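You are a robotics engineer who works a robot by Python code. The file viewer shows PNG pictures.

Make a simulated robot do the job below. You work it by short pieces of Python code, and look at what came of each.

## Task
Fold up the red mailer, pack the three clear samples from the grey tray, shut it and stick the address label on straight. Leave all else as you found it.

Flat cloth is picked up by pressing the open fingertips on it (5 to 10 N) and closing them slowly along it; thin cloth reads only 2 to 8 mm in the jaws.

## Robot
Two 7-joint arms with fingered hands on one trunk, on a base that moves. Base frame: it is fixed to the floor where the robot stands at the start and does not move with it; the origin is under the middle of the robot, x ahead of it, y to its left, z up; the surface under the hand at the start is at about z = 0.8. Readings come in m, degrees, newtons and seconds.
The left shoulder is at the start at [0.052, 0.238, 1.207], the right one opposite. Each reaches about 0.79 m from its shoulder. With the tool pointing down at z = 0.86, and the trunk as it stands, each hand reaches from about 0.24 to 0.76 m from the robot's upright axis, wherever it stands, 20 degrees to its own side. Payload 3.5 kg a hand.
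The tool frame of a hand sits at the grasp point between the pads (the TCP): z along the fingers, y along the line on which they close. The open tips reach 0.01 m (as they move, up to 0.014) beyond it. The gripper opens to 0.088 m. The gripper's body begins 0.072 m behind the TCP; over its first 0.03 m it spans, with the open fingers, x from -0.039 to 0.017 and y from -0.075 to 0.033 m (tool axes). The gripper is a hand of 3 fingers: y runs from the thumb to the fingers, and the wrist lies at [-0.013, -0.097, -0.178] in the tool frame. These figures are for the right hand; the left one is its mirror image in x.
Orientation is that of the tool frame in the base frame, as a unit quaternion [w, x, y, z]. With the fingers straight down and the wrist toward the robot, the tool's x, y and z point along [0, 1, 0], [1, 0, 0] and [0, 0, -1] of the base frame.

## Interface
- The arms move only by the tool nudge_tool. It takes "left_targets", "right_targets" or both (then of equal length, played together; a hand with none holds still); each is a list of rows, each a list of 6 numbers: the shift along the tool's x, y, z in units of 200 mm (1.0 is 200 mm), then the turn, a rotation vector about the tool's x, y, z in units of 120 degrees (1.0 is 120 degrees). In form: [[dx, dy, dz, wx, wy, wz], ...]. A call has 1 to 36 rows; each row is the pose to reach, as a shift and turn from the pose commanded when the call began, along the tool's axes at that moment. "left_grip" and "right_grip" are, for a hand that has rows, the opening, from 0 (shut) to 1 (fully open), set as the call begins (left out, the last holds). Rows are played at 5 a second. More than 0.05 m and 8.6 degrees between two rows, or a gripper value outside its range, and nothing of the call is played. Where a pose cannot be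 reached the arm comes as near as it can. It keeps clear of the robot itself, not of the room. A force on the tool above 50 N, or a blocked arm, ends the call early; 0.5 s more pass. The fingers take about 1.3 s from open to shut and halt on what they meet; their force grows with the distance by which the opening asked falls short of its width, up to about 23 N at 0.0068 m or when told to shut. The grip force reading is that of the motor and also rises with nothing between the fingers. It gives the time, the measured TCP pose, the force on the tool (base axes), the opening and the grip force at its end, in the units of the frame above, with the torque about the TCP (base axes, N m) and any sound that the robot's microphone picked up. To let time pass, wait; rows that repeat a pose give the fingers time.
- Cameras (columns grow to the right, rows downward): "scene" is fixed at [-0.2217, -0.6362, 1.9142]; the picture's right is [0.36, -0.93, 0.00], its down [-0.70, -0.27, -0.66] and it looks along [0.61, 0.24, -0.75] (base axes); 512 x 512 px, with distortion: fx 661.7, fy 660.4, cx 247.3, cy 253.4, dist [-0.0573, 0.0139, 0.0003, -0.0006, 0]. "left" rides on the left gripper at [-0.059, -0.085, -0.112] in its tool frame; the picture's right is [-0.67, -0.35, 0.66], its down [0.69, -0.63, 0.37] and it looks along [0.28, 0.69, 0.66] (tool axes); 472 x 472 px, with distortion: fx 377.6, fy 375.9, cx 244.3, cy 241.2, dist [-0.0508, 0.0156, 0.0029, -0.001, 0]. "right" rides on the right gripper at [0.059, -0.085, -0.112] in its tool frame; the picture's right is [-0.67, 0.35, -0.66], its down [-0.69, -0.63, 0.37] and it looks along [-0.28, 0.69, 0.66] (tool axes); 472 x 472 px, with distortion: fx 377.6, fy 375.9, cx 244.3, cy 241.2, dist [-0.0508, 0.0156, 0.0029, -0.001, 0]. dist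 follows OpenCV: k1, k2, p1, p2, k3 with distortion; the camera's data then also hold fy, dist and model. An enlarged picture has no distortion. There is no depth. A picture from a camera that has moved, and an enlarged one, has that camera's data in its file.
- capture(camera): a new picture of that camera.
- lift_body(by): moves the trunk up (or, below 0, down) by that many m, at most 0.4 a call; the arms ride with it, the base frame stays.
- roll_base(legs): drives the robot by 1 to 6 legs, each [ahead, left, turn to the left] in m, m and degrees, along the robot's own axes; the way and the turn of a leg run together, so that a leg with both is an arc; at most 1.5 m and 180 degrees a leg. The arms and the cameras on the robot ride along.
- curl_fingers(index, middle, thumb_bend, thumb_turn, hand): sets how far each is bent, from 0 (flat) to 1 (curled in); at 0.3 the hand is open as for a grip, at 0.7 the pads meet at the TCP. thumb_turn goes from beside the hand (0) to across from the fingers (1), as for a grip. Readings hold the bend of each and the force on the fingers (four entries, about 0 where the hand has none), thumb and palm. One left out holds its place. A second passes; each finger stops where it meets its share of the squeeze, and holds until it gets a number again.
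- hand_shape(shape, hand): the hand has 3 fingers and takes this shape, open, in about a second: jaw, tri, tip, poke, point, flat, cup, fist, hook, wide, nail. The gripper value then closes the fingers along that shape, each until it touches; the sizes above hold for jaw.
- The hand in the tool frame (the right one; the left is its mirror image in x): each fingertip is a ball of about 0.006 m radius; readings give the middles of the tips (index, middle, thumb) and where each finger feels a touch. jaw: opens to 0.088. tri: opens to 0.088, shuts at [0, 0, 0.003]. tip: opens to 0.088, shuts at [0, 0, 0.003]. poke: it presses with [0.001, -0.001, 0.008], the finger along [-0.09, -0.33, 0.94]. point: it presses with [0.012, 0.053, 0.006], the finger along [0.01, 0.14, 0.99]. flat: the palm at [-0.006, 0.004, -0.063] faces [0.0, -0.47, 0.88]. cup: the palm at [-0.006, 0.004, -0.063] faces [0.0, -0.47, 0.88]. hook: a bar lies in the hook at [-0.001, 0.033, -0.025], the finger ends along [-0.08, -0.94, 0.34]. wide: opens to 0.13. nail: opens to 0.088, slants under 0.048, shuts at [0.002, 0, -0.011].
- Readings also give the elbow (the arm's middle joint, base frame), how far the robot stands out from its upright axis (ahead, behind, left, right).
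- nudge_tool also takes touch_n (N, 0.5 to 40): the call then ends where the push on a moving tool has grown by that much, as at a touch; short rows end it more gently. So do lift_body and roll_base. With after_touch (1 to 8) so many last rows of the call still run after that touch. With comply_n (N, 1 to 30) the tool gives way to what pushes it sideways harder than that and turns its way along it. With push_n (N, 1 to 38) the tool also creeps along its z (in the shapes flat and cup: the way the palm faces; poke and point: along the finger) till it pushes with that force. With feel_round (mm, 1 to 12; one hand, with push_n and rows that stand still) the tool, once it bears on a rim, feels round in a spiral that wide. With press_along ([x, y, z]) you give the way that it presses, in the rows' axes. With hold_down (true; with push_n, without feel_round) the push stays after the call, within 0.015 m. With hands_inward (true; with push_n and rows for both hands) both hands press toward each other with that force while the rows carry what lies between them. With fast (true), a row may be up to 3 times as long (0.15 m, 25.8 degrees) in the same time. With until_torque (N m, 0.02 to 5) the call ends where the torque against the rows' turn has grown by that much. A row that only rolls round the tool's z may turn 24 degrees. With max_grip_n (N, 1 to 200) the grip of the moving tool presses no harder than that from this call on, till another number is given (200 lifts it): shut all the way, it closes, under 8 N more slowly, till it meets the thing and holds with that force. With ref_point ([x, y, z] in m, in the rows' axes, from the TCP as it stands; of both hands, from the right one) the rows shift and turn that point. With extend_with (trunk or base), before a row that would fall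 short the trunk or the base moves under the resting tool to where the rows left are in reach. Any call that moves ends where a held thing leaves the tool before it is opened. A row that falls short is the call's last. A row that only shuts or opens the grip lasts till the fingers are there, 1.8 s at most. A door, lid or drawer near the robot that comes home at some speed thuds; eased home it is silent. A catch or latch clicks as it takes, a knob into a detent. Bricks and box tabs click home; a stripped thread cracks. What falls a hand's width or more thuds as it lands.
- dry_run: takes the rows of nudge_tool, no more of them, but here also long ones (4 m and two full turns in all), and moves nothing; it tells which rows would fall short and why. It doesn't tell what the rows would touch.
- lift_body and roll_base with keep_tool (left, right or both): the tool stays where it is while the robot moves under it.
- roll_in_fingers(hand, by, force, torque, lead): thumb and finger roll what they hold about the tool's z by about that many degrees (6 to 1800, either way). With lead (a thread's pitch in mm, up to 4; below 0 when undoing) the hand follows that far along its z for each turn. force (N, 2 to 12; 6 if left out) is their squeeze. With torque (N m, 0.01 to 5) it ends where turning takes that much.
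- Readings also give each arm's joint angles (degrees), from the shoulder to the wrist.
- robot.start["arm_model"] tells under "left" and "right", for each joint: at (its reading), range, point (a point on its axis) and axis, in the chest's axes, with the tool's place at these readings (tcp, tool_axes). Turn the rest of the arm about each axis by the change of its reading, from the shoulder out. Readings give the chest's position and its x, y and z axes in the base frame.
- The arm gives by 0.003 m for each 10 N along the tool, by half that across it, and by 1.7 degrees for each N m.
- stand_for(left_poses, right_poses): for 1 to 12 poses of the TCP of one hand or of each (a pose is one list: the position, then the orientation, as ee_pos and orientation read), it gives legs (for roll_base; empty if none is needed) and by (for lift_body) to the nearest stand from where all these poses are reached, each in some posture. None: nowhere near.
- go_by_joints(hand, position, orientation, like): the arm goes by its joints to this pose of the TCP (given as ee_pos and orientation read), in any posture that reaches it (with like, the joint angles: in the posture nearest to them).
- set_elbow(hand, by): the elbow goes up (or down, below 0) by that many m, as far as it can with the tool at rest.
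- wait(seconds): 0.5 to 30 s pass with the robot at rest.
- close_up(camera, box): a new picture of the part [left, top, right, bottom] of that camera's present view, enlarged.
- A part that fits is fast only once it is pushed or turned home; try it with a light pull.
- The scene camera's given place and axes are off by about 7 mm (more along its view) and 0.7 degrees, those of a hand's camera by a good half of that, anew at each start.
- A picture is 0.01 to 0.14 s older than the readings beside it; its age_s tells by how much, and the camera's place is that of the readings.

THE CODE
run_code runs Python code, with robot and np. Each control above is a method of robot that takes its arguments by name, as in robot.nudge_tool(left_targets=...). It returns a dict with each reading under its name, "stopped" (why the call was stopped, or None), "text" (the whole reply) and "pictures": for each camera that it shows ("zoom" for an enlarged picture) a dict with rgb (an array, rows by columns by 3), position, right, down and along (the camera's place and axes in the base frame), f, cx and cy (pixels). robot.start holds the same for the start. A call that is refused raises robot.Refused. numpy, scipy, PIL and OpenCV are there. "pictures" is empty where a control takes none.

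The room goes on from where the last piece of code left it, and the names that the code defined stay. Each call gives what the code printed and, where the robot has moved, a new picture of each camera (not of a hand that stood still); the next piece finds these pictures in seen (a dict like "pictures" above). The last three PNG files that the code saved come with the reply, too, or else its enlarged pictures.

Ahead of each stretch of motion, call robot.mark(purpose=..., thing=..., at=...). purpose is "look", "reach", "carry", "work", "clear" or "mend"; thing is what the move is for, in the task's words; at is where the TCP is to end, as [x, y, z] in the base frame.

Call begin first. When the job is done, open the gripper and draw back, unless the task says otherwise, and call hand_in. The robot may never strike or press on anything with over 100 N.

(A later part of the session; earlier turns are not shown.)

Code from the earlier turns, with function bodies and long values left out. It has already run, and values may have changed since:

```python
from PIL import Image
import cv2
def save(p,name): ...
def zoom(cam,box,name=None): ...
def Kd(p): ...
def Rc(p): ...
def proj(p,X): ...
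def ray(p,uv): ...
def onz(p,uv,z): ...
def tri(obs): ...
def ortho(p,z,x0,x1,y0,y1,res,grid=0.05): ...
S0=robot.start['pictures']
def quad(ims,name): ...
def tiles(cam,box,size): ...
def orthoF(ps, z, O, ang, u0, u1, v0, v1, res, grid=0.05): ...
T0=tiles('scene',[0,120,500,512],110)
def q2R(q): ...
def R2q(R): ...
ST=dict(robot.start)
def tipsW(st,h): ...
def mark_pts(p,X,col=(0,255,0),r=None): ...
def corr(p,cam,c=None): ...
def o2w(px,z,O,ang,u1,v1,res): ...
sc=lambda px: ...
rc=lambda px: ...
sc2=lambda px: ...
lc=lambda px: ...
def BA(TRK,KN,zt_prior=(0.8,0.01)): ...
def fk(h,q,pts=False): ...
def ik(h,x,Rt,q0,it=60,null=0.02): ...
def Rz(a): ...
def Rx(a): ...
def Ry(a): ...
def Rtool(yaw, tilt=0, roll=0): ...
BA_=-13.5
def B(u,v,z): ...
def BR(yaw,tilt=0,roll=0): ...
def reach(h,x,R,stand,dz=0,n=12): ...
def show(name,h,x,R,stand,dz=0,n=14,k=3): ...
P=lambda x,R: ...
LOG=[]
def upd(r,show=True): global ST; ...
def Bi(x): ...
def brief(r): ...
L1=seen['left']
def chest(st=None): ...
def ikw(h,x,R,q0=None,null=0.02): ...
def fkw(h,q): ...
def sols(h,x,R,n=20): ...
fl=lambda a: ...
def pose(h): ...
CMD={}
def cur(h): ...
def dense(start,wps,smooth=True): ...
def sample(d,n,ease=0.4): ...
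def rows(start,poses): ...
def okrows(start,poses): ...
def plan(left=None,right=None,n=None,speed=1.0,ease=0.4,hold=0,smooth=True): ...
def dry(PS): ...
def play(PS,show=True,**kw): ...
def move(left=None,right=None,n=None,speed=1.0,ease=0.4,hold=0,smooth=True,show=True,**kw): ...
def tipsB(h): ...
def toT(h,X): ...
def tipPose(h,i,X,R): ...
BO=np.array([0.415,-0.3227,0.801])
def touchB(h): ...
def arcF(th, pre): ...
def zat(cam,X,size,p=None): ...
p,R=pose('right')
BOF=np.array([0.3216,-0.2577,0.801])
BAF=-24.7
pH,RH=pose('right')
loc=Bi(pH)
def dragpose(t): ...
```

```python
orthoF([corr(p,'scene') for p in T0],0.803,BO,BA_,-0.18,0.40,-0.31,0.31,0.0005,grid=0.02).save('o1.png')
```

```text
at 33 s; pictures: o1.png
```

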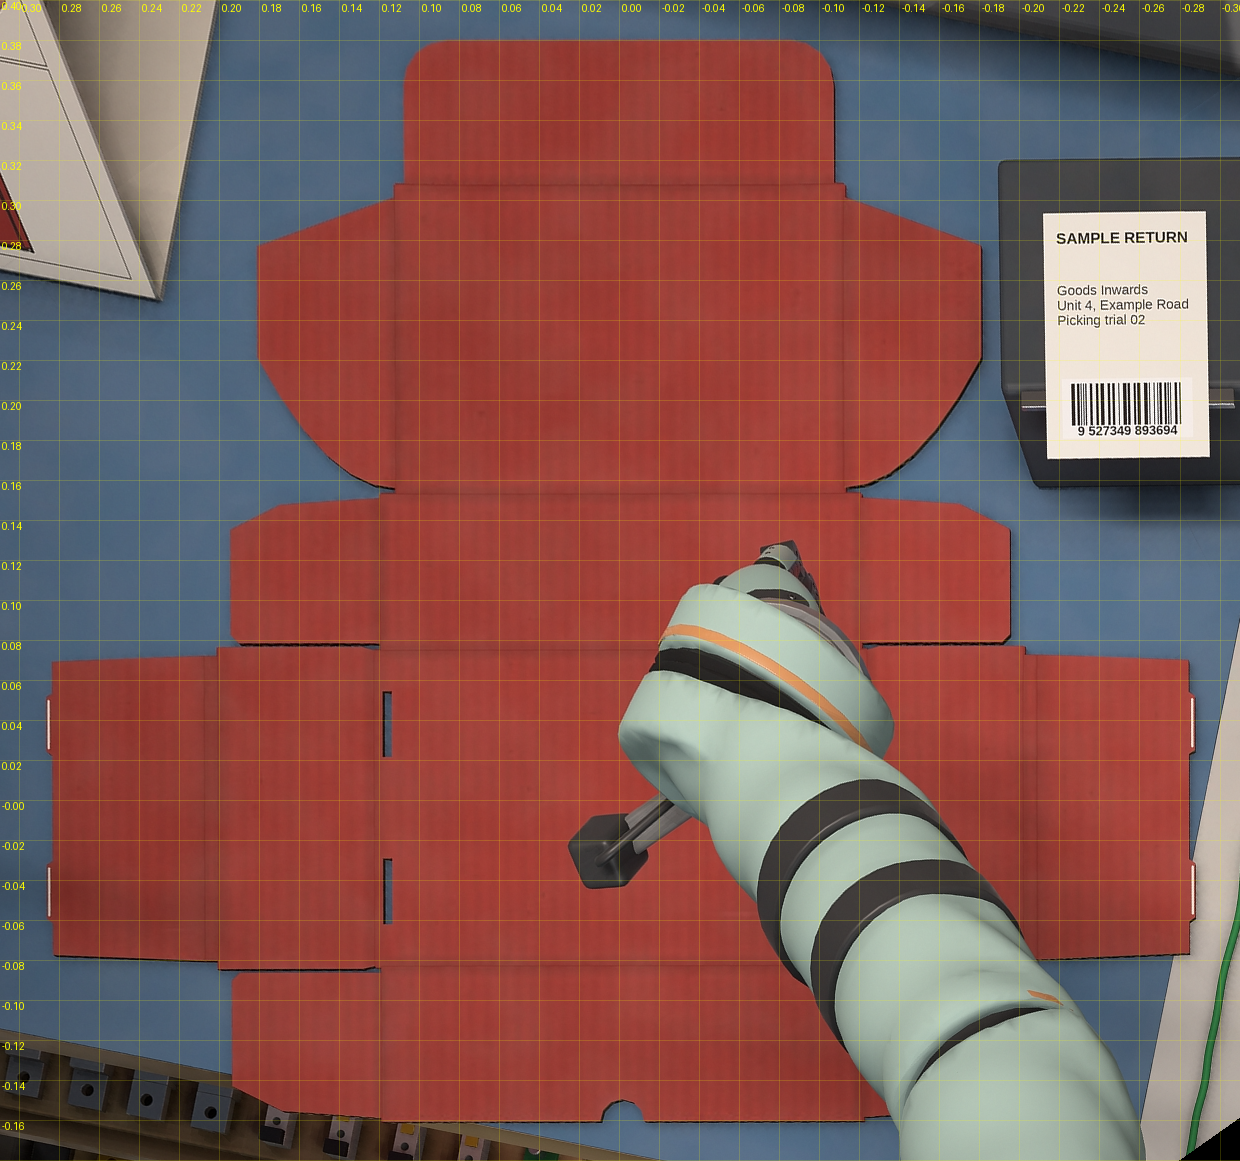

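```python
HU,HV=0.079,0.123
def panels(A={}):
    # returns name -> (Nx3 polygon in box frame). angles in deg, 0 = flat
    g=lambda k:A.get(k,0.0);out={};FR={}
    def sub(par,org,d,ang):  # frame: x along hinge, y outward d, z inner normal
        R0,t0=par;d=np.array([d[0],d[1],0.]);x=np.cross(d,[0,0,1.])
        Rl=np.c_[x,d,[0,0,1.]]@Rx(ang);return (R0@Rl,t0+R0@np.array([org[0],org[1],0.]))
    def put(n,F,pts): FR[n]=F;out[n]=np.c_[np.array(pts),np.zeros(len(pts))]@F[0].T+F[1]
    base=(Ry(g('pitch'))@Rx(g('roll')),np.array([0,0,0.001+g('dz')]))
    put('base',base,[(-HU,-HV),(HU,-HV),(HU,HV),(-HU,HV)])
    W=0.1205
    F=sub(base,(-HU,0),(-1,0),g('F'));put('F',F,[(-W,0),(W,0),(W,0.077),(0.011,0.077),(0.008,0.069),(0,0.066),(-0.008,0.069),(-0.011,0.077),(-W,0.077)])
    K=sub(base,(HU,0),(1,0),g('K'));put('K',K,[(-W,0),(W,0),(W,0.0785),(-W,0.0785)])
    ear=np.array([(0.003,0),(0.003,0.0705),(0.007,0.0745),(0.060,0.0745),(0.0725,0.05),(0.076,0)])
    for n,par,s in(('FL',F,1),('FR',F,-1),('KL',K,-1),('KR',K,1)):
        E=sub(par,(s*W,0),(s,0),g(n));put(n,E,ear*[-s,1])
    L=sub(K,(0,0.0785),(0,1),g('L'));put('L',L,[(-0.1128,0),(0.1128,0),(0.1128,0.1545),(-0.1128,0.1545)])
    dust=np.array([(0.002,0),(0.004,0.009),(0.009,0.021),(0.02,0.035),(0.04,0.051),(0.067,0.068),(0.1235,0.068),(0.1475,0)])
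    for n,s in(('DL',-1),('DR',1)):
        E=sub(L,(s*0.1128,0),(s,0),g(n));put(n,E,dust*[-s,1])
    T=sub(L,(0,0.1545),(0,1),g('T'));w=0.1075;put('T',T,[(-w,0),(w,0),(w,0.05),(w-0.003,0.061),(w-0.011,0.069),(w-0.022,0.072),(-w+0.022,0.072),(-w+0.011,0.069),(-w+0.003,0.061),(-w,0.05)])
    for n,s in(('L',1),('R',-1)):
        O=sub(base,(0,s*HV),(0,s),g('O'+n));put('O'+n,O,[(-0.08,0),(0.08,0),(0.08,0.079),(-0.08,0.079)])
        Sx=sub(O,(0,0.079),(0,1),g('S'+n));put('S'+n,Sx,[(-0.076,0),(0.076,0),(0.076,0.0065),(-0.076,0.0065)])
        I=sub(Sx,(0,0.0065),(0,1),g('I'+n));put('I'+n,I,[(-0.076,0),(0.076,0),(0.073,0.0765),(0.056,0.0765),(0.055,0.079),(0.028,0.079),(0.027,0.0765),(-0.027,0.0765),(-0.028,0.079),(-0.055,0.079),(-0.056,0.0765),(-0.073,0.0765)])
    panels.FR=FR
    return out
ANG={}
def W3(P,o=None,a=None): return (BO if o is None else o)+np.atleast_2d(P)@Rz(BA_ if a is None else a).T
def overlay(p,A=None,scale=1,col=(0,255,0),names=None):
    im=np.ascontiguousarray(p['rgb']).copy()
    if scale!=1: im=cv2.resize(im,None,fx=scale,fy=scale,interpolation=cv2.INTER_CUBIC)
    for n,P in panels(ANG if A is None else A).items():
        if names and n not in names: continue
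        P=np.vstack([P,P[:1]])
        for i in range(len(P)-1):
            X=W3(np.linspace(P[i],P[i+1],8));uv=proj(p,X)
            rr=np.linalg.norm(uv-[p['cx'],p['cy']],axis=1)
            if rr.max()>max(1.2*p['f'],3000 if p['f']>800 else 0): continue
            cv2.polylines(im,[np.round(((uv+0.5)*scale-0.5)*8).astype(np.int32)],False,col,1,cv2.LINE_AA,3)
    return im
def redness(rgb):
    f=np.asarray(rgb).astype(float)+4;s=f.sum(2)
    red=np.clip(((f[...,0]/s)-0.42)/0.08,0,1);blue=np.clip(((f[...,2]-f[...,0])/s-0.03)/0.08,0,1)
    return red,blue
from scipy.ndimage import map_coordinates,gaussian_filter
from scipy.optimize import minimize
def fitflat(pics,names=None,A=None,x0=None):
    PP=panels(ANG if A is None else A);pts=[]
    from matplotlib.path import Path
    paths=[Path(P[:,:2]) for P in PP.values()]
    for n,P in PP.items():
        if names and n not in names: continue
        P=np.vstack([P,P[:1]])
        for i in range(len(P)-1):
            d=P[i+1]-P[i];L=np.linalg.norm(d)
            if L<0.015: continue
            nn=np.array([d[1],-d[0],0])/L
            for t in np.arange(0.004,L-0.003,0.004):
                c=P[i]+d*t/L
                ins=[any(pa.contains_point((c+s*0.005*nn)[:2]) for pa in paths) for s in(1,-1)]
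                if ins[0]!=ins[1]: pts.append((c,nn*(-1 if ins[0] else 1)))
    C=np.array([p[0] for p in pts]);N=np.array([p[1] for p in pts])
    x=np.array([BO[0],BO[1],np.radians(BA_)*0.2]) if x0 is None else np.array([x0[0],x0[1],np.radians(x0[2])*0.2])
    RB=[redness(p['rgb']) for p in pics]
    for w in(0.02,0.008,0.003):
        ts=np.linspace(-w,w,11);sg=np.sign(ts)
        Q=(C[:,None]+ts[None,:,None]*N[:,None]).reshape(-1,3)
        def cost(x):
            X=W3(Q,np.array([x[0],x[1],BO[2]]),np.degrees(x[2]/0.2));c=0
            for p,(red,blue) in zip(pics,RB):
                uv=proj(p,X);v=map_coordinates(blue-red,[uv[:,1],uv[:,0]],order=1,cval=0).reshape(-1,len(ts))
                ok=(v.max(1)>0.4)&(v.min(1)<-0.4)
                c-=((v*sg).mean(1)*ok).sum()
            return c
        s=minimize(cost,x,method='Nelder-Mead',options=dict(initial_simplex=np.vstack([x,x+np.eye(3)*w/2]),xatol=1e-4,fatol=0.05));x=s.x
    return np.array([x[0],x[1],BO[2]]),np.degrees(x[2]/0.2),s.fun
try:
    import matplotlib
except Exception as e:
    print(e)
    import sys,types
    m=types.ModuleType('matplotlib');mp=types.ModuleType('matplotlib.path')
    class Path:
        def __init__(s,P): s.P=np.array(P,np.float32)*1000
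        def contains_point(s,p): return cv2.pointPolygonTest(s.P,(float(p[0]*1000),float(p[1]*1000)),False)>0
    mp.Path=Path;sys.modules['matplotlib']=m;sys.modules['matplotlib.path']=mp
def cap(cam): return corr(robot.capture(camera=cam)['pictures'][cam],cam)
print(fitflat([corr(S0['scene'],'scene')]),fitflat([corr(L1,'left')]),fitflat([corr(S0['right'],'right')]))
sN=cap('scene');o,a,f=fitflat([sN]);print(o,a,f)
BO,BA_=o,a
Image.fromarray(overlay(sN,scale=2)).save('o1.png')
```

```text
No module named 'matplotlib'
(array([ 0.41355126, -0.32069341,  0.801     ]), np.float64(-13.631020487668955), np.float64(-82.87704020746493)) (array([ 0.41747154, -0.32290811,  0.801     ]), np.float64(-13.208876747920373), np.float64(-66.17098693271488)) (array([ 0.41228055, -0.32191443,  0.801     ]), np.float64(-13.295217409837205), np.float64(-42.55559848353612))
[ 0.41176315 -0.31825247  0.801     ] -13.781774690384557 -88.31711182174217
at 33 s; pictures: o1.png
```

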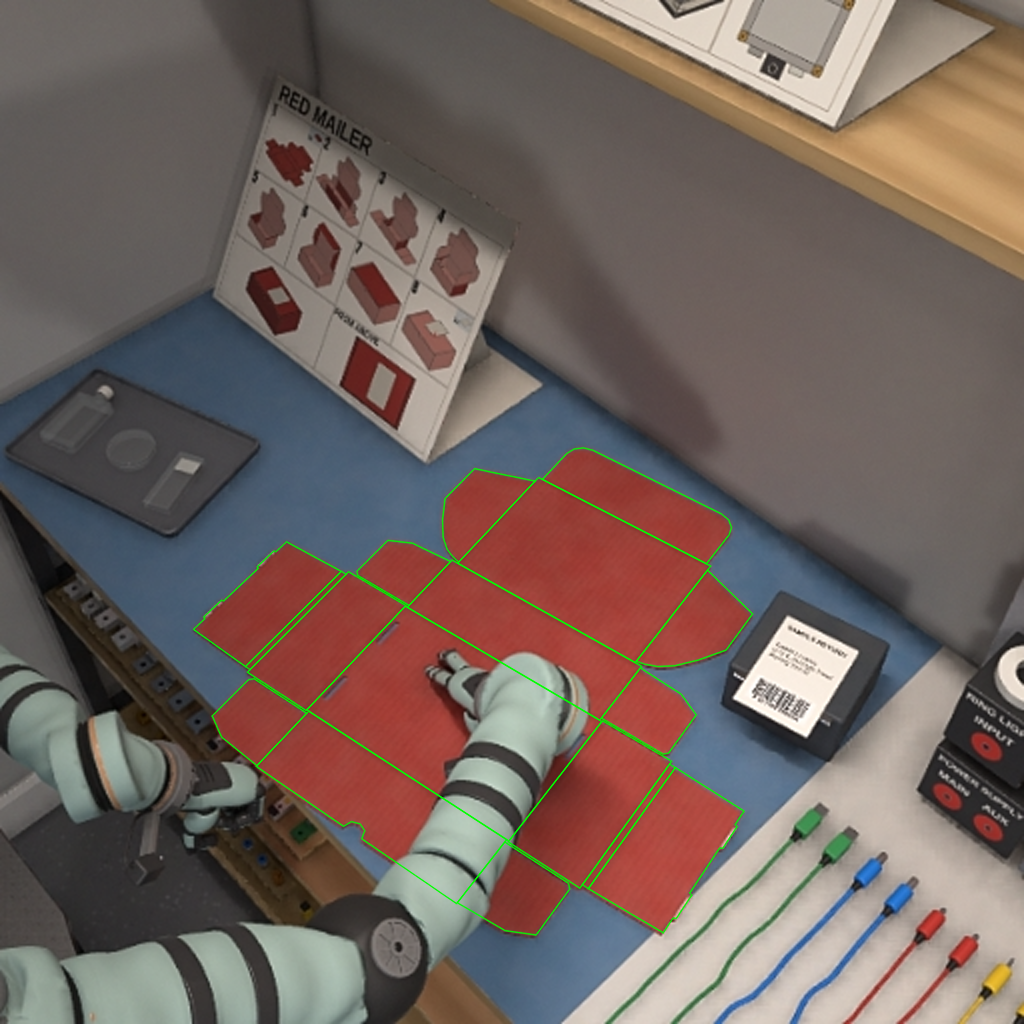

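```python
p,R=pose('right')
r=move(right=[(p,R@Rx(1.2))],n=4,push_n=7,hold_down=True);print(ST['right_fingertips'],ST['right_bend'])
pH,RH=pose('right');loc=Bi(pH)
r=move(right=[dragpose(0.22)],n=6,push_n=7,hold_down=True)
print(ST['right_fingertips'],ST['right_bend'])
sN=cap('scene');o,a,f=fitflat([sN]);print(o-BO,a-BA_,f)
```

```text
t 34.5 stopped: None
  left box [-0.2229  0.082   0.0066] F [ 0.4  0.6 -1.3] op 0.014 ff [0.1, 0.0, 0.1, 0.1, 0.0, 0.0] q [35, 13, -66, 108, 38, -112, 105]
  right box [-0.0044 -0.0268 -0.0063] F [-0.7  0.2  5.9] op 0.1337 ff [0.0, 3.3, 0.0, 0.0, 2.7, 0.0] q [55, 25, -45, 48, 103, -68, -43]
  | right_touch: [-, [-0.0089, 0.0839, -0.0095], [0.0, -0.071, -0.0083]]
  | right joints allow a turn about the tool's z of: [150.0, -10.0]
  err right 0.0028 0.4 rows 4
[[0.0087, 0.0764, -0.0166], [-0.0088, 0.0838, -0.0143], [0.0002, -0.0705, -0.013]] [0.03, 0.05, 0.0, 1.0]
t 36.1 stopped: None
  left box [-0.2229  0.0821  0.0066] F [ 0.4 -0.2 -0.3] op 0.014 ff [0.1, 0.0, 0.1, 0.1, 0.0, 0.0] q [35, 13, -66, 108, 38, -112, 105]
  right box [-0.0258 -0.0188 -0.0068] F [1.8 0.3 7.5] op 0.1355 ff [0.0, 3.8, 0.0, 0.0, 3.7, 0.0] q [51, 29, -47, 61, 98, -65, -33]
  | right_touch: [-, [-0.0057, 0.0844, -0.0103], [-0.0024, -0.0707, -0.0091]]
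  | right joints allow a turn about the tool's z of: [160.0, -30.0]
  err right 0.0023 0.3 rows 6
[[0.0093, 0.0794, -0.0179], [-0.0062, 0.0842, -0.0141], [-0.0014, -0.0713, -0.0129]] [0.01, 0.05, 0.0, 1.0]
[-0.00299167  0.00223476  0.        ] -0.48079996886601606 -88.45163194633469
at 36 s; pictures: scene, right
```

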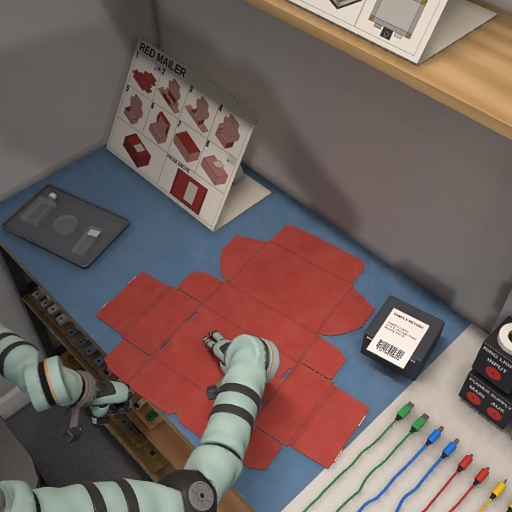

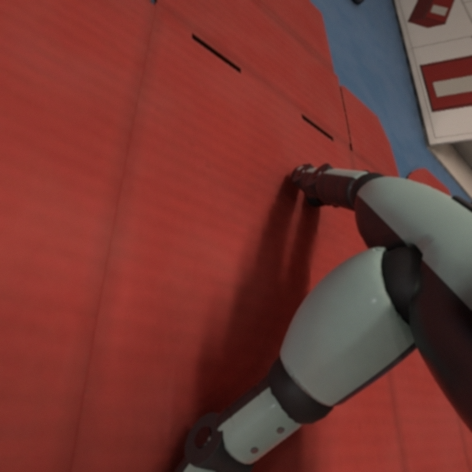

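```python
BO,BA_=o,a
TL3=tiles('left',[0,0,400,472],170)
orthoF([corr(p,'left') for p in TL3],0.802,BO,BA_,-0.22,-0.02,-0.1,0.25,0.0003,grid=0.01).save('o1.png')
T3=tiles('scene',[80,300,260,470],90)
orthoF([corr(p,'scene') for p in T3],0.802,BO,BA_,-0.22,-0.02,-0.1,0.25,0.0003,grid=0.01).save('o2.png')
print(BO,BA_,tipsB('left'),tipsB('right'))
```

```text
[ 0.40877148 -0.3160177   0.801     ] -14.262574659250573 [[-0.23054037  0.07813338  0.04556712]
 [-0.21837406  0.08718929  0.04581527]
 [-0.24286632  0.08582587  0.02037592]] [[ 0.00723733  0.05408044  0.01005571]
 [ 0.02316151  0.05090562  0.00630458]
 [-0.05478015 -0.0837397   0.0069866 ]]
at 36 s; pictures: o1.png, o2.png
```

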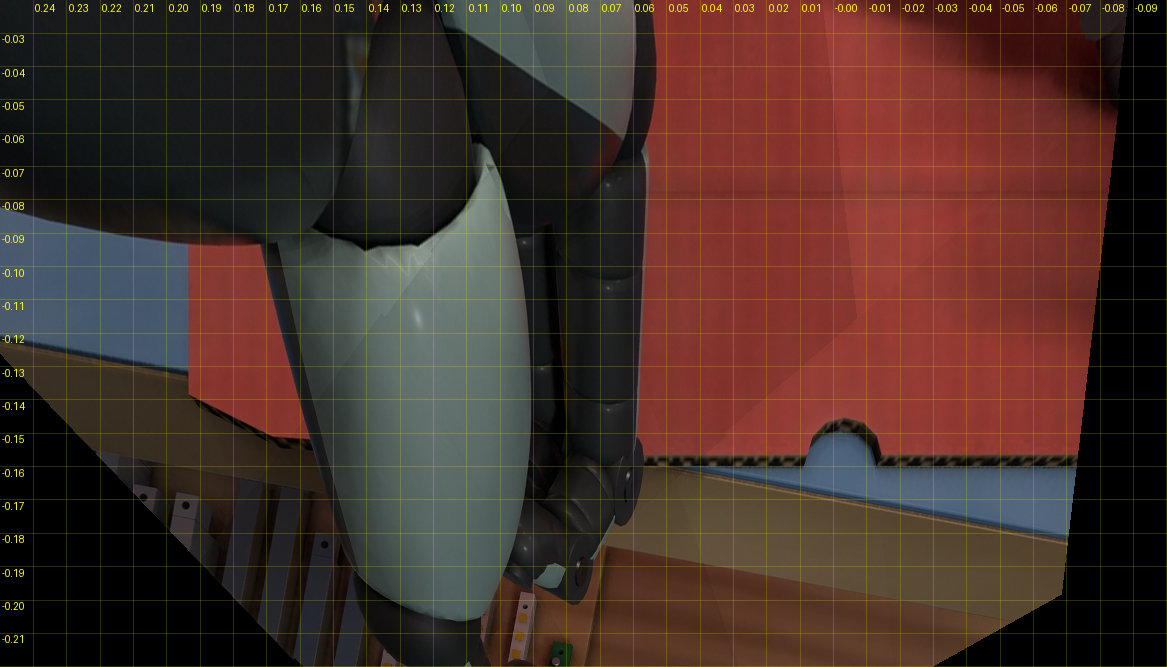

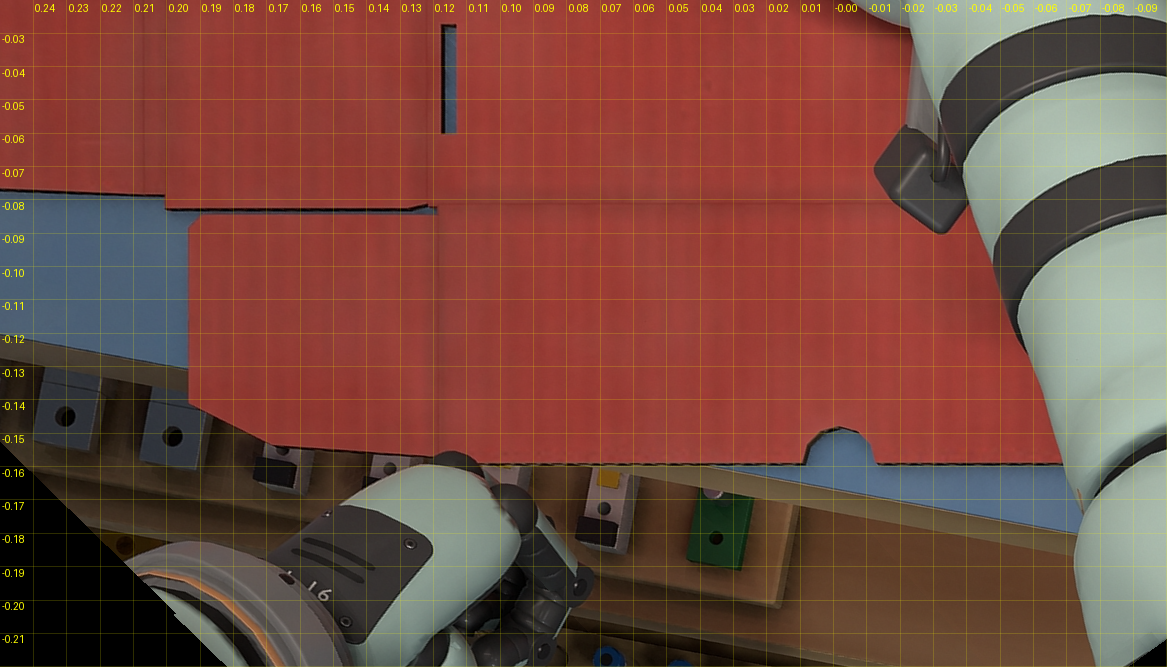

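```python
BO=W3([[-0.001,0,0]])[0]
RL=BR(-10,20)
robot.mark(purpose='reach',thing='red mailer (front wall)',at=fl(tipPose('left',2,B(-0.154,0.113,-0.009),RL)[0]))
p,R=pose('right');pr=B(0.012,-0.035,0.0);pr[2]=p[2]
PS=plan(left=[tipPose('left',2,B(-0.20,0.108,-0.004),BR(-10,14)),tipPose('left',2,B(-0.168,0.115,-0.0095),RL)],right=[(p+[0,0,0.008],R),(pr+[0,0,0.008],R),(pr+[0,0,0.003],R)],speed=0.5,hold=1)
play(PS,show=False)
r=move(right=[cur('right')],n=4,push_n=6,hold_down=True,show=False)
r=move(left=[tipPose('left',2,B(-0.154,0.113,-0.0095),RL)],n=4,touch_n=2.5,hold=1)
print(tipsB('left').round(4),tipsB('right').round(4))
```

```text
t 42.6 stopped: None
  left box [-0.1259  0.1071 -0.0137] F [ 0.7  0.8 -1.3] op 0.014 ff [0.1, 0.0, 0.0, 0.1, 0.1, 0.0] q [37, 19, -74, 99, 8, -99, 117]
  right box [-0.022  -0.0206 -0.006 ] F [0.6 0.4 5.8] op 0.1329 ff [0.1, 4.4, 0.1, 0.0, 1.4, 0.0] q [51, 30, -47, 62, 98, -65, -33]
  | right_touch: [-, [-0.0096, 0.0843, -0.008], [-0.0002, -0.071, -0.0079]]
  | left joints allow a turn about the tool's z of: [200.0, -40.0]
  err left 0.0031 0.4 rows 5
[[-0.1502  0.1069  0.0184]
 [-0.1407  0.1183  0.0219]
 [-0.1529  0.1103 -0.0103]] [[ 0.0063  0.0521  0.0096]
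 [ 0.0266  0.049   0.0057]
 [-0.0553 -0.0832  0.007 ]]
at 43 s; pictures: scene, left
```

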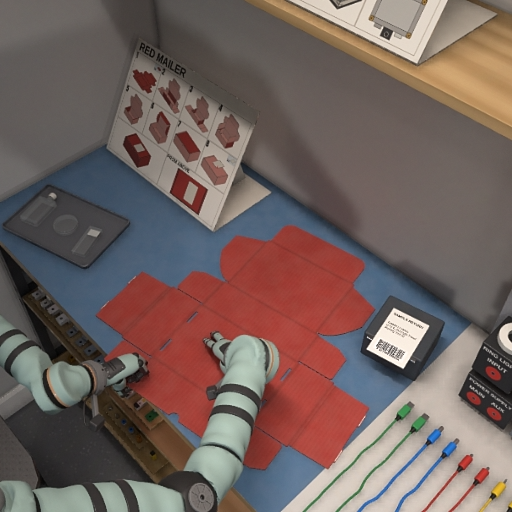

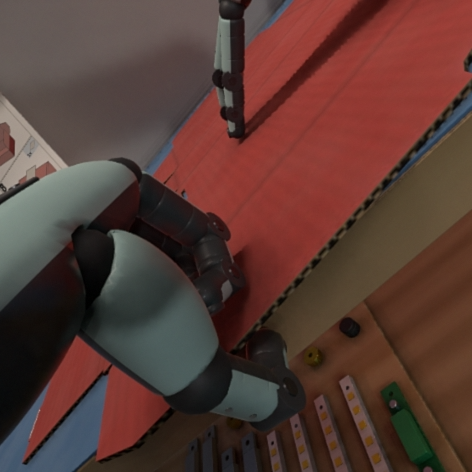

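```python
for r in LOG[-3:-1]: brief(r)
zoom('left',[200,280,320,400],'z1.png');
```

```text
t 37.1 stopped: stopped in row 3 (right hand): the held thing left the tool; the commanded pose is now the measured one
  left box [-0.2167  0.0866  0.0028] F [ 0.1 -0.5  0.1] op 0.014 ff [0.0, 0.1, 0.1, 0.1, 0.0, 0.0] q [33, 14, -68, 109, 32, -112, 107]
  right box [-0.0213 -0.0211 -0.0029] F [ 0.2 -0.7  0. ] op 0.1339 ff [0.0, 0.1, 0.1, 0.0, 0.1, 0.0] q [51, 30, -47, 62, 98, -65, -32]
  | left joints allow a turn about the tool's z of: [80.0, -30.0]
  | right joints allow a turn about the tool's z of: [160.0, -30.0]
  | stopped in row 3 (right hand): the held thing left the tool; the commanded pose is now the measured one
t 38.4 stopped: None
  left box [-0.2169  0.0871  0.0028] F [-0.1  0.5 -0.7] op 0.014 ff [0.0, 0.1, 0.0, 0.0, 0.1, 0.0] q [33, 14, -68, 109, 32, -112, 107]
  right box [-0.0222 -0.0208 -0.0056] F [ 0.6 -0.8  6.1] op 0.1328 ff [0.0, 5.3, 0.1, 0.0, 0.8, 0.1] q [51, 30, -46, 62, 98, -64, -33]
  | left_mean force: [-0.07, 0.03, -0.01]
  | right_mean force: [1.1, -0.53, 4.23]
  | right_touch: [-, [-0.009, 0.0836, -0.0074], [0.0, -0.0712, -0.0074]]
  | right joints allow a turn about the tool's z of: [160.0, -30.0]
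at 43 s; pictures: z1.png
```

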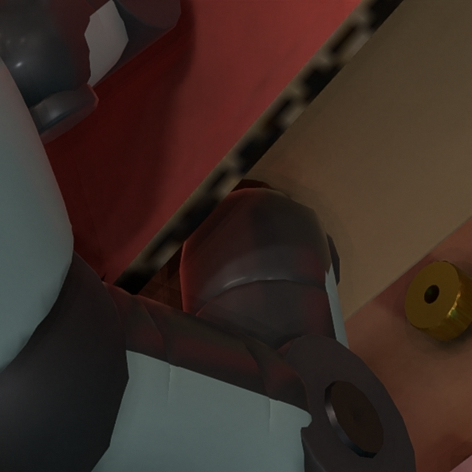

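```python
class Halt(Exception): pass
def must(r):
    if r['stopped']: 
        raise Halt(r['stopped'])
    return r
def fw(th,r,v,off=0.007):
    t=np.radians(th);return B(-HU-r*np.cos(t)-off*np.sin(t),v,0.001+r*np.sin(t)-off*np.cos(t))
robot.mark(purpose='work',thing='red mailer (fold the front wall up)',at=fl(tipPose('left',2,fw(103,0.066,0.10),RL)[0]))
wp=[tipPose('left',2,fw(t,r_,v),RL) for t,r_,v in[(0,0.075,0.112),(5,0.075,0.112),(11,0.073,0.112),(18,0.069,0.111),(28,0.067,0.108),(40,0.067,0.105)]]
r=move(left=wp,n=12,hold=3)
print(tipsB('left').round(4),ST['left_fingertips'])
```

```text
t 45.8 stopped: None
  left box [-0.108   0.1009  0.0339] F [-3.7  1.5 -3.1] op 0.0157 ff [0.0, 0.0, 0.0, 0.0, 4.7, 0.1] q [40, 19, -68, 104, 15, -104, 113]
  right box [-0.021  -0.0199  0.0006] F [ 4.  -0.   6.7] op 0.133 ff [0.1, 4.0, 0.0, 0.1, 3.2, 0.0] q [51, 31, -47, 63, 98, -65, -31]
  | left_mean force: [-3.74, 2.54, -3.37]
  | left_touch: [-, -, [0.0001, -0.0229, -0.0128]]
  | right_mean force: [3.99, -0.77, 8.12]
  | right_touch: [-, [-0.0074, 0.0832, -0.0053], [-0.0008, -0.0715, -0.0084]]
  | left joints allow a turn about the tool's z of: [190.0, -40.0]
  err left 0.0019 0.3 rows 15
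[[-0.1325  0.1007  0.0659]
 [-0.123   0.112   0.0694]
 [-0.1357  0.1053  0.035 ]] [[-0.0045, -0.0118, -0.0383], [0.0083, -0.0037, -0.0391], [-0.0006, -0.026, -0.0105]]
at 46 s; pictures: scene, right, left
```

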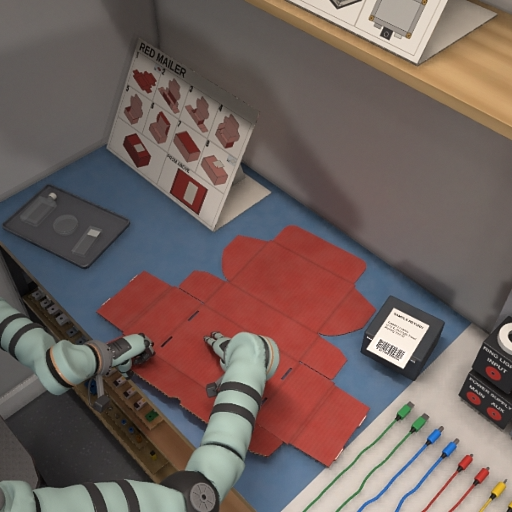

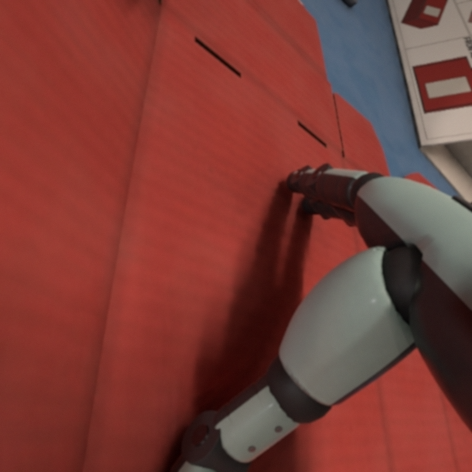

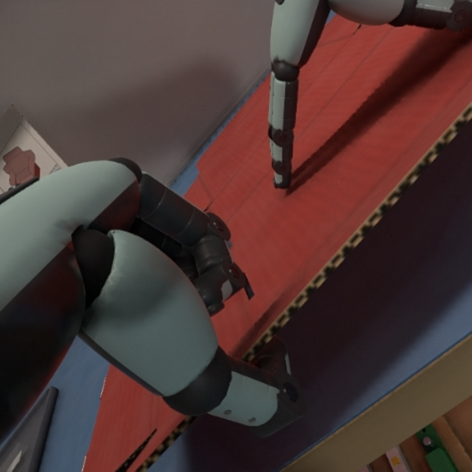

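```python
sN=cap('scene');lN=cap('left');rN=cap('right')
zs=corr(zoom('scene',[85,250,385,500]),'scene')
A={'F':40}
Image.fromarray(overlay(zs,A,2)).save('o1.png')
quad([overlay(lN,A),overlay(rN,A)],'o2.png')
```

```text
at 46 s; pictures: o1.png, o2.png
```

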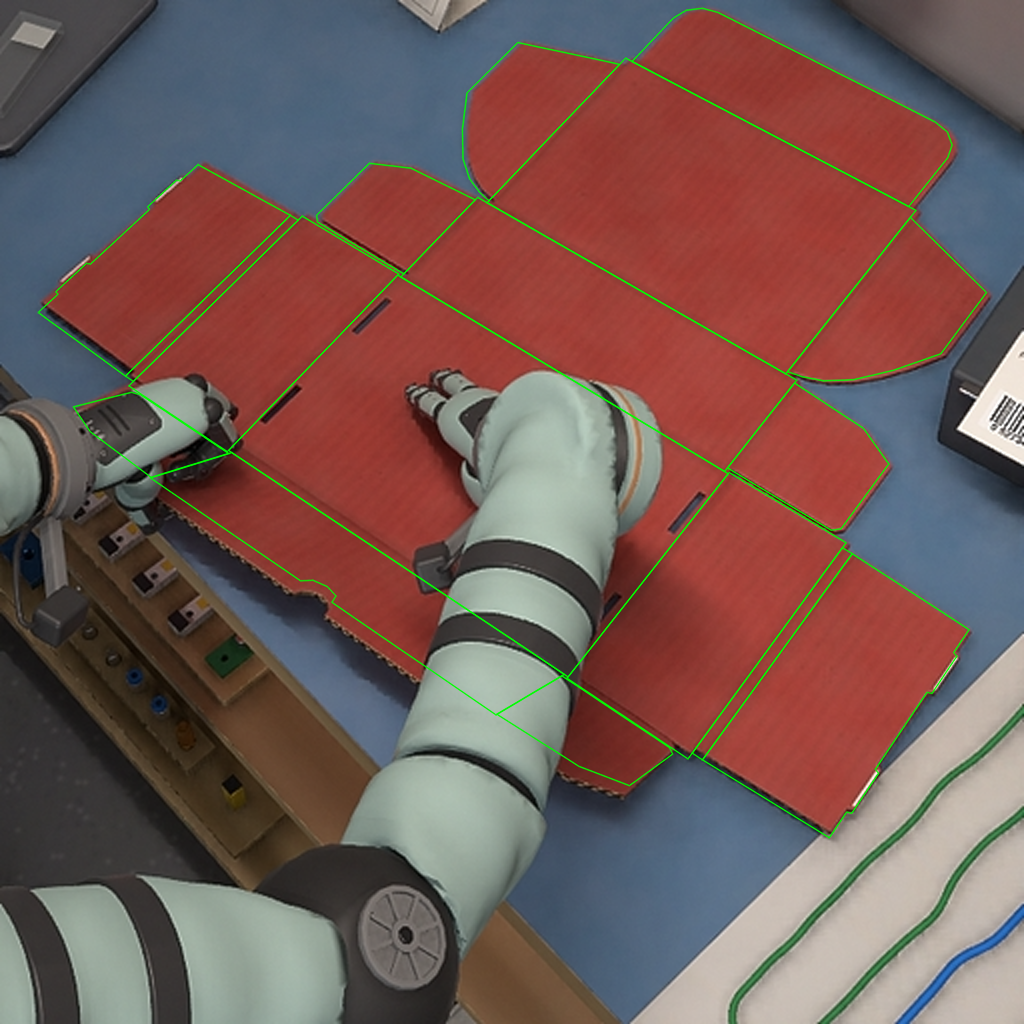

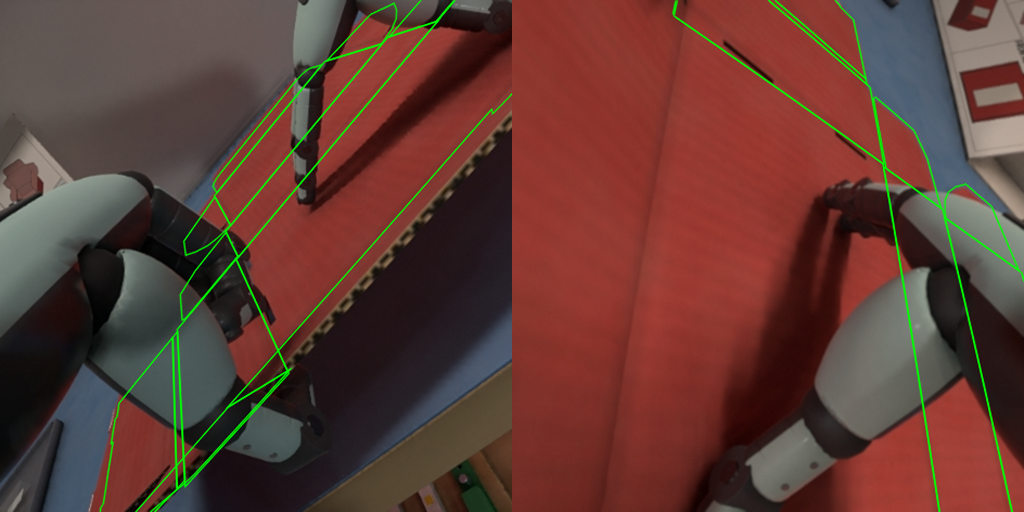

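```python
r=must(move(right=[cur('right')],n=6,push_n=16,hold_down=True))
print(tipsB('right').round(4),tipsB('left').round(4))
wp=[tipPose('left',2,fw(t,r_,v),RL) for t,r_,v in[(50,0.067,0.105),(60,0.067,0.105),(75,0.067,0.105)]]
r=move(left=wp,n=9,hold=3)
print(tipsB('left').round(4),ST['left_fingertips'])
```

```text
t 47.3 stopped: None
  left box [-0.1057  0.0998  0.0334] F [-0.1  2.1 -4.9] op 0.016 ff [0.0, 0.0, 0.0, 0.1, 5.2, 0.1] q [40, 19, -68, 104, 15, -104, 114]
  right box [-0.0201 -0.0206 -0.0025] F [ 2.2 -1.  14. ] op 0.1334 ff [0.0, 8.5, 0.0, 0.0, 5.2, 0.0] q [51, 30, -46, 62, 98, -65, -33]
  | left_mean force: [-1.51, 2.04, -4.76]
  | left_touch: [-, -, [-0.0005, -0.0227, -0.0126]]
  | right_mean force: [1.55, -2.06, 11.9]
  | right_touch: [-, [-0.0076, 0.0824, -0.0069], [-0.0001, -0.0712, -0.0083]]
  | right joints allow a turn about the tool's z of: [160.0, -30.0]
  err right 0.0033 0.6 rows 6
[[ 0.0087  0.0518  0.0133]
 [ 0.0278  0.0497  0.0078]
 [-0.0549 -0.0829  0.01  ]] [[-0.1302  0.0996  0.0654]
 [-0.1207  0.1109  0.0689]
 [-0.1329  0.1049  0.034 ]]
t 50.1 stopped: None
  left box [-0.0762  0.0996  0.0615] F [-2.8  0.6 -3.3] op 0.0158 ff [0.0, 0.1, 0.1, 0.1, 3.8, 0.1] q [44, 20, -64, 103, 20, -103, 110]
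  right box [-0.0209 -0.0179 -0.0079] F [ 1.9  1.4 17.2] op 0.1327 ff [2.9, 4.9, 0.0, 0.1, 9.0, 0.0] q [51, 29, -47, 61, 98, -65, -33]
  | left_mean force: [-2.45, 1.07, -3.13]
  | left_touch: [-, -, [0.0011, -0.0213, -0.0106]]
  | right_mean force: [3.2, 0.59, 16.33]
  | right_touch: [[0.0084, 0.0753, -0.0107], [-0.0128, 0.087, -0.0105], [-0.0008, -0.0713, -0.0092]]
  | left joints allow a turn about the tool's z of: [200.0, -50.0]
  err left 0.0019 0.2 rows 12
[[-0.1008  0.0994  0.0935]
 [-0.0913  0.1107  0.097 ]
 [-0.1042  0.1032  0.0616]] [[-0.0045, -0.0118, -0.0383], [0.0083, -0.0037, -0.0391], [-0.0014, -0.0265, -0.0098]]
at 50 s; pictures: scene, right, left
```

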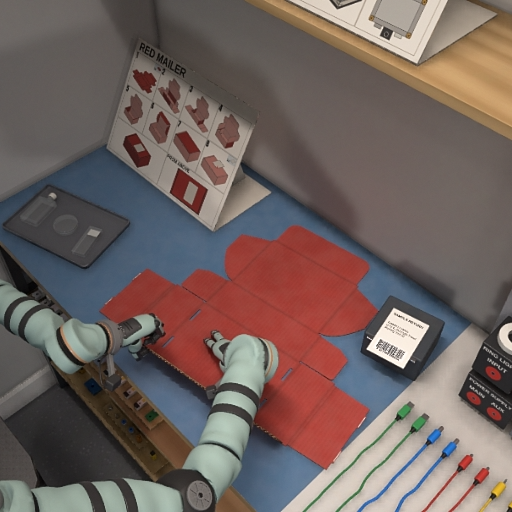

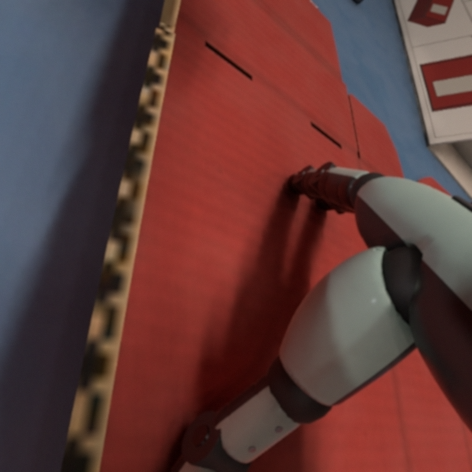

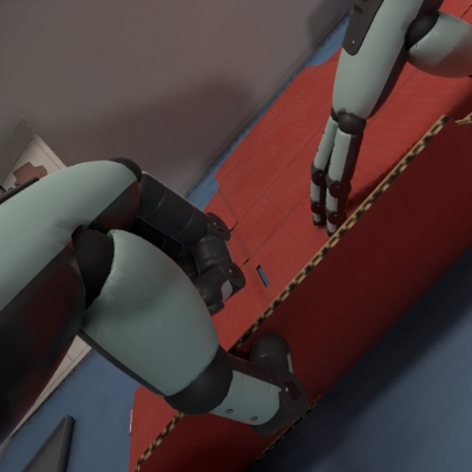

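```python
FLAT=['K','KL','KR','L','DL','DR','T','OL','IL','OR','IR']
sN=cap('scene');o,a,f=fitflat([sN],names=FLAT);print(Bi(o),a-BA_,f);BO,BA_=o,a
lN=cap('left');rN=cap('right')
zs=corr(zoom('scene',[85,250,385,500]),'scene')
A={'F':66}
Image.fromarray(overlay(zs,A,2)).save('o1.png')
quad([overlay(lN,A),overlay(rN,A)],'o2.png')
print(tipsB('right').round(4),tipsB('left').round(4),Bi(rN['position']))
```

```text
[0.00552452 0.00040455 0.        ] -1.751013450196817 -71.60275125202139
[[ 0.001   0.0521  0.0059]
 [ 0.0237  0.0533  0.0057]
 [-0.0572 -0.0835  0.0065]] [[-0.1093  0.0957  0.0935]
 [-0.1001  0.1073  0.097 ]
 [-0.1129  0.0994  0.0616]] [-0.12066785 -0.06830929  0.1052449 ]
at 50 s; pictures: o1.png, o2.png
```

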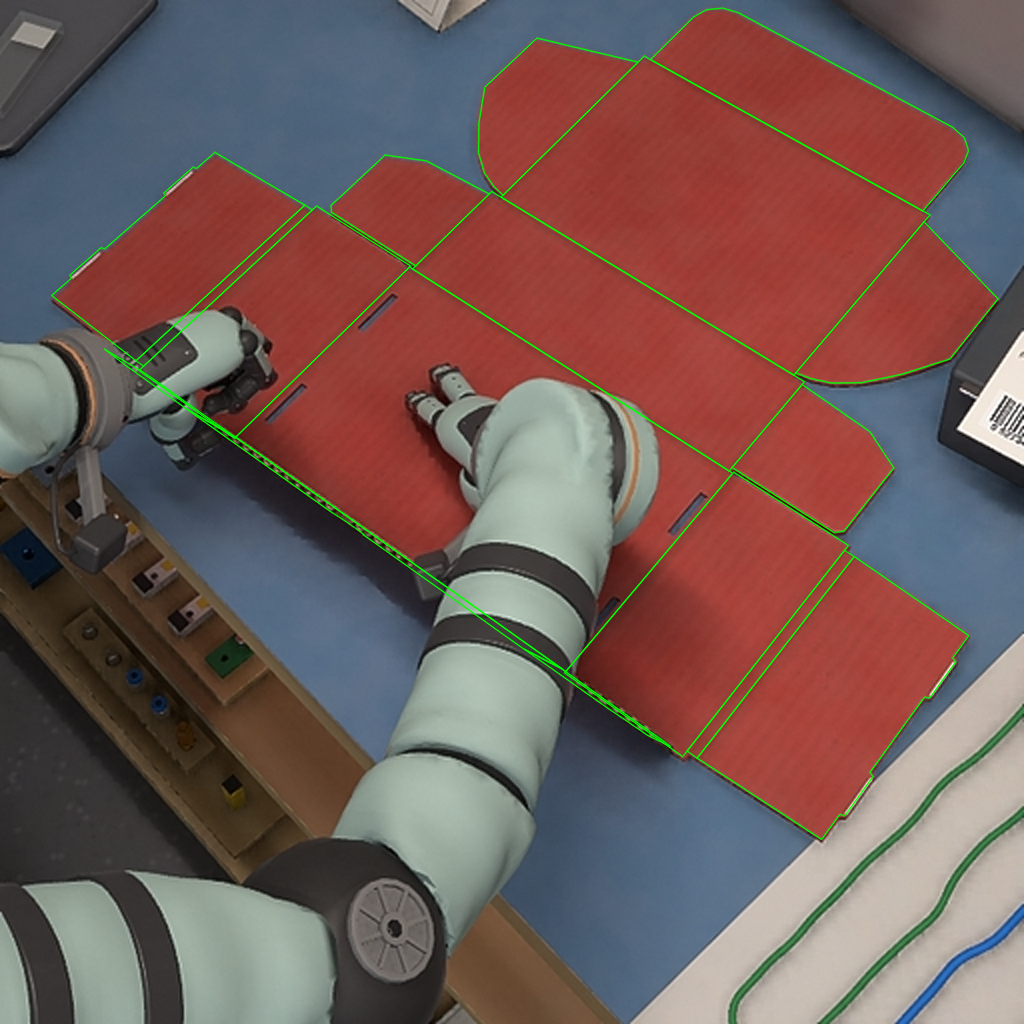

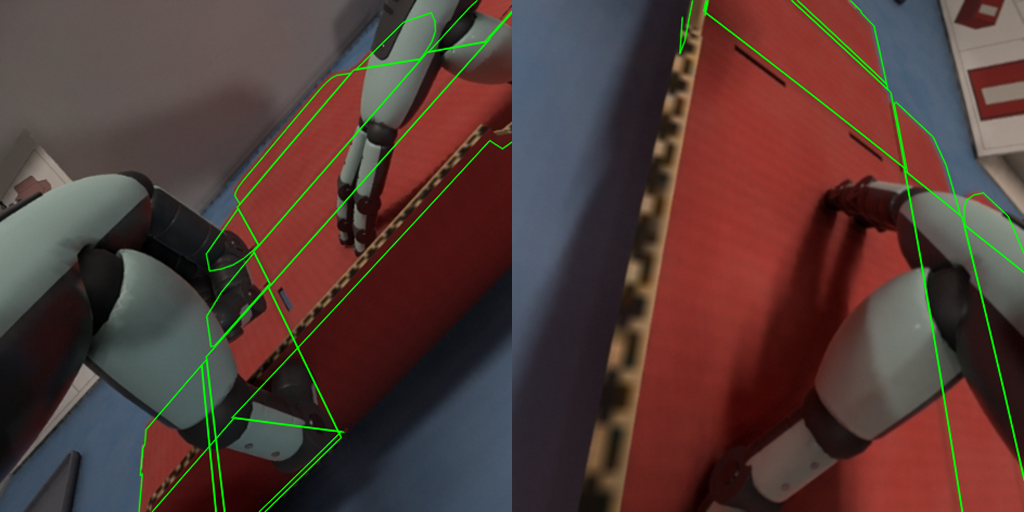

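```python
wp=[tipPose('left',2,fw(t,r_,v),RL) for t,r_,v in[(80,0.068,0.098),(93,0.068,0.096),(106,0.068,0.095)]]
r=must(move(left=wp,n=8,hold=3))
print(tipsB('left').round(4),ST['left_fingertips'])
sN=cap('scene');o,a,f=fitflat([sN],names=FLAT);print(Bi(o),a-BA_,f);BO,BA_=o,a
lA=cap('left');print(tipsB('left').round(4))
wp=[tipPose('left',2,fw(t,r_,v),RL) for t,r_,v in[(90,0.068,0.095),(74,0.068,0.095)]]
r=must(move(left=wp,n=6,hold=3))
print(tipsB('left').round(4))
lN=cap('left');zs=corr(zoom('scene',[85,250,385,500]),'scene')
quad([overlay(lA,{'F':103},names=['F','FL','FR']),overlay(lN,{'F':80},names=['F','FL','FR']),overlay(zs,{'F':80},names=['F','FL','FR']),overlay(sN,{'F':103},names=['F','FL','FR'])],'o2.png')
```

```text
t 52.7 stopped: None
  left box [-0.0397  0.0925  0.0698] F [-2.8  0.4 -0.3] op 0.0153 ff [0.0, 0.0, 0.0, 0.0, 3.6, 0.1] q [49, 20, -63, 95, 21, -95, 107]
  right box [-0.0266 -0.0215 -0.009 ] F [ 1.9  0.6 16.4] op 0.1349 ff [0.1, 6.4, 0.0, 0.0, 9.4, 0.0] q [51, 29, -47, 60, 98, -65, -34]
  | left_mean force: [-3.07, 1.85, -0.91]
  | left_touch: [-, -, [0.0025, -0.0223, -0.0047]]
  | right_mean force: [1.47, 0.25, 16.25]
  | right_touch: [-, [-0.0118, 0.0874, -0.0116], [0.0001, -0.0708, -0.0092]]
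  | left joints allow a turn about the tool's z of: [220.0, -60.0]
  err left 0.0019 0.2 rows 11
[[-0.0643  0.0916  0.1018]
 [-0.0551  0.1032  0.1053]
 [-0.0679  0.0951  0.0717]] [[-0.0045, -0.0118, -0.0383], [0.0083, -0.0037, -0.0391], [-0.0016, -0.0259, -0.0114]]
[ 0.00042033 -0.00064226  0.        ] 0.3430638685343421 -76.16694409698479
[[-0.0641  0.0927  0.1018]
 [-0.0549  0.1042  0.1053]
 [-0.0677  0.0961  0.0717]]
t 55.3 stopped: None
  left box [-0.0755  0.0898  0.0613] F [-2.3  0.9  0.6] op 0.0139 ff [0.1, 0.1, 0.0, 0.0, 1.7, 0.1] q [45, 18, -64, 100, 20, -101, 109]
  right box [-0.0271 -0.0207 -0.009 ] F [ 1.1  0.8 15.1] op 0.1349 ff [0.1, 6.6, 0.0, 0.1, 9.7, 0.0] q [51, 29, -47, 60, 98, -65, -34]
  | left_mean force: [-1.37, 0.88, 0.1]
  | left_touch: [-, -, [0.0011, -0.0205, -0.0087]]
  | right_mean force: [1.43, 0.1, 16.16]
  | right_touch: [-, [-0.0107, 0.0877, -0.0121], [0.0, -0.0712, -0.0089]]
  | left joints allow a turn about the tool's z of: [200.0, -50.0]
  err left 0.003 0.1 rows 9
[[-0.1001  0.089   0.0933]
 [-0.0909  0.1005  0.0968]
 [-0.1035  0.0927  0.0635]]
at 55 s; pictures: scene, left, o2.png
```

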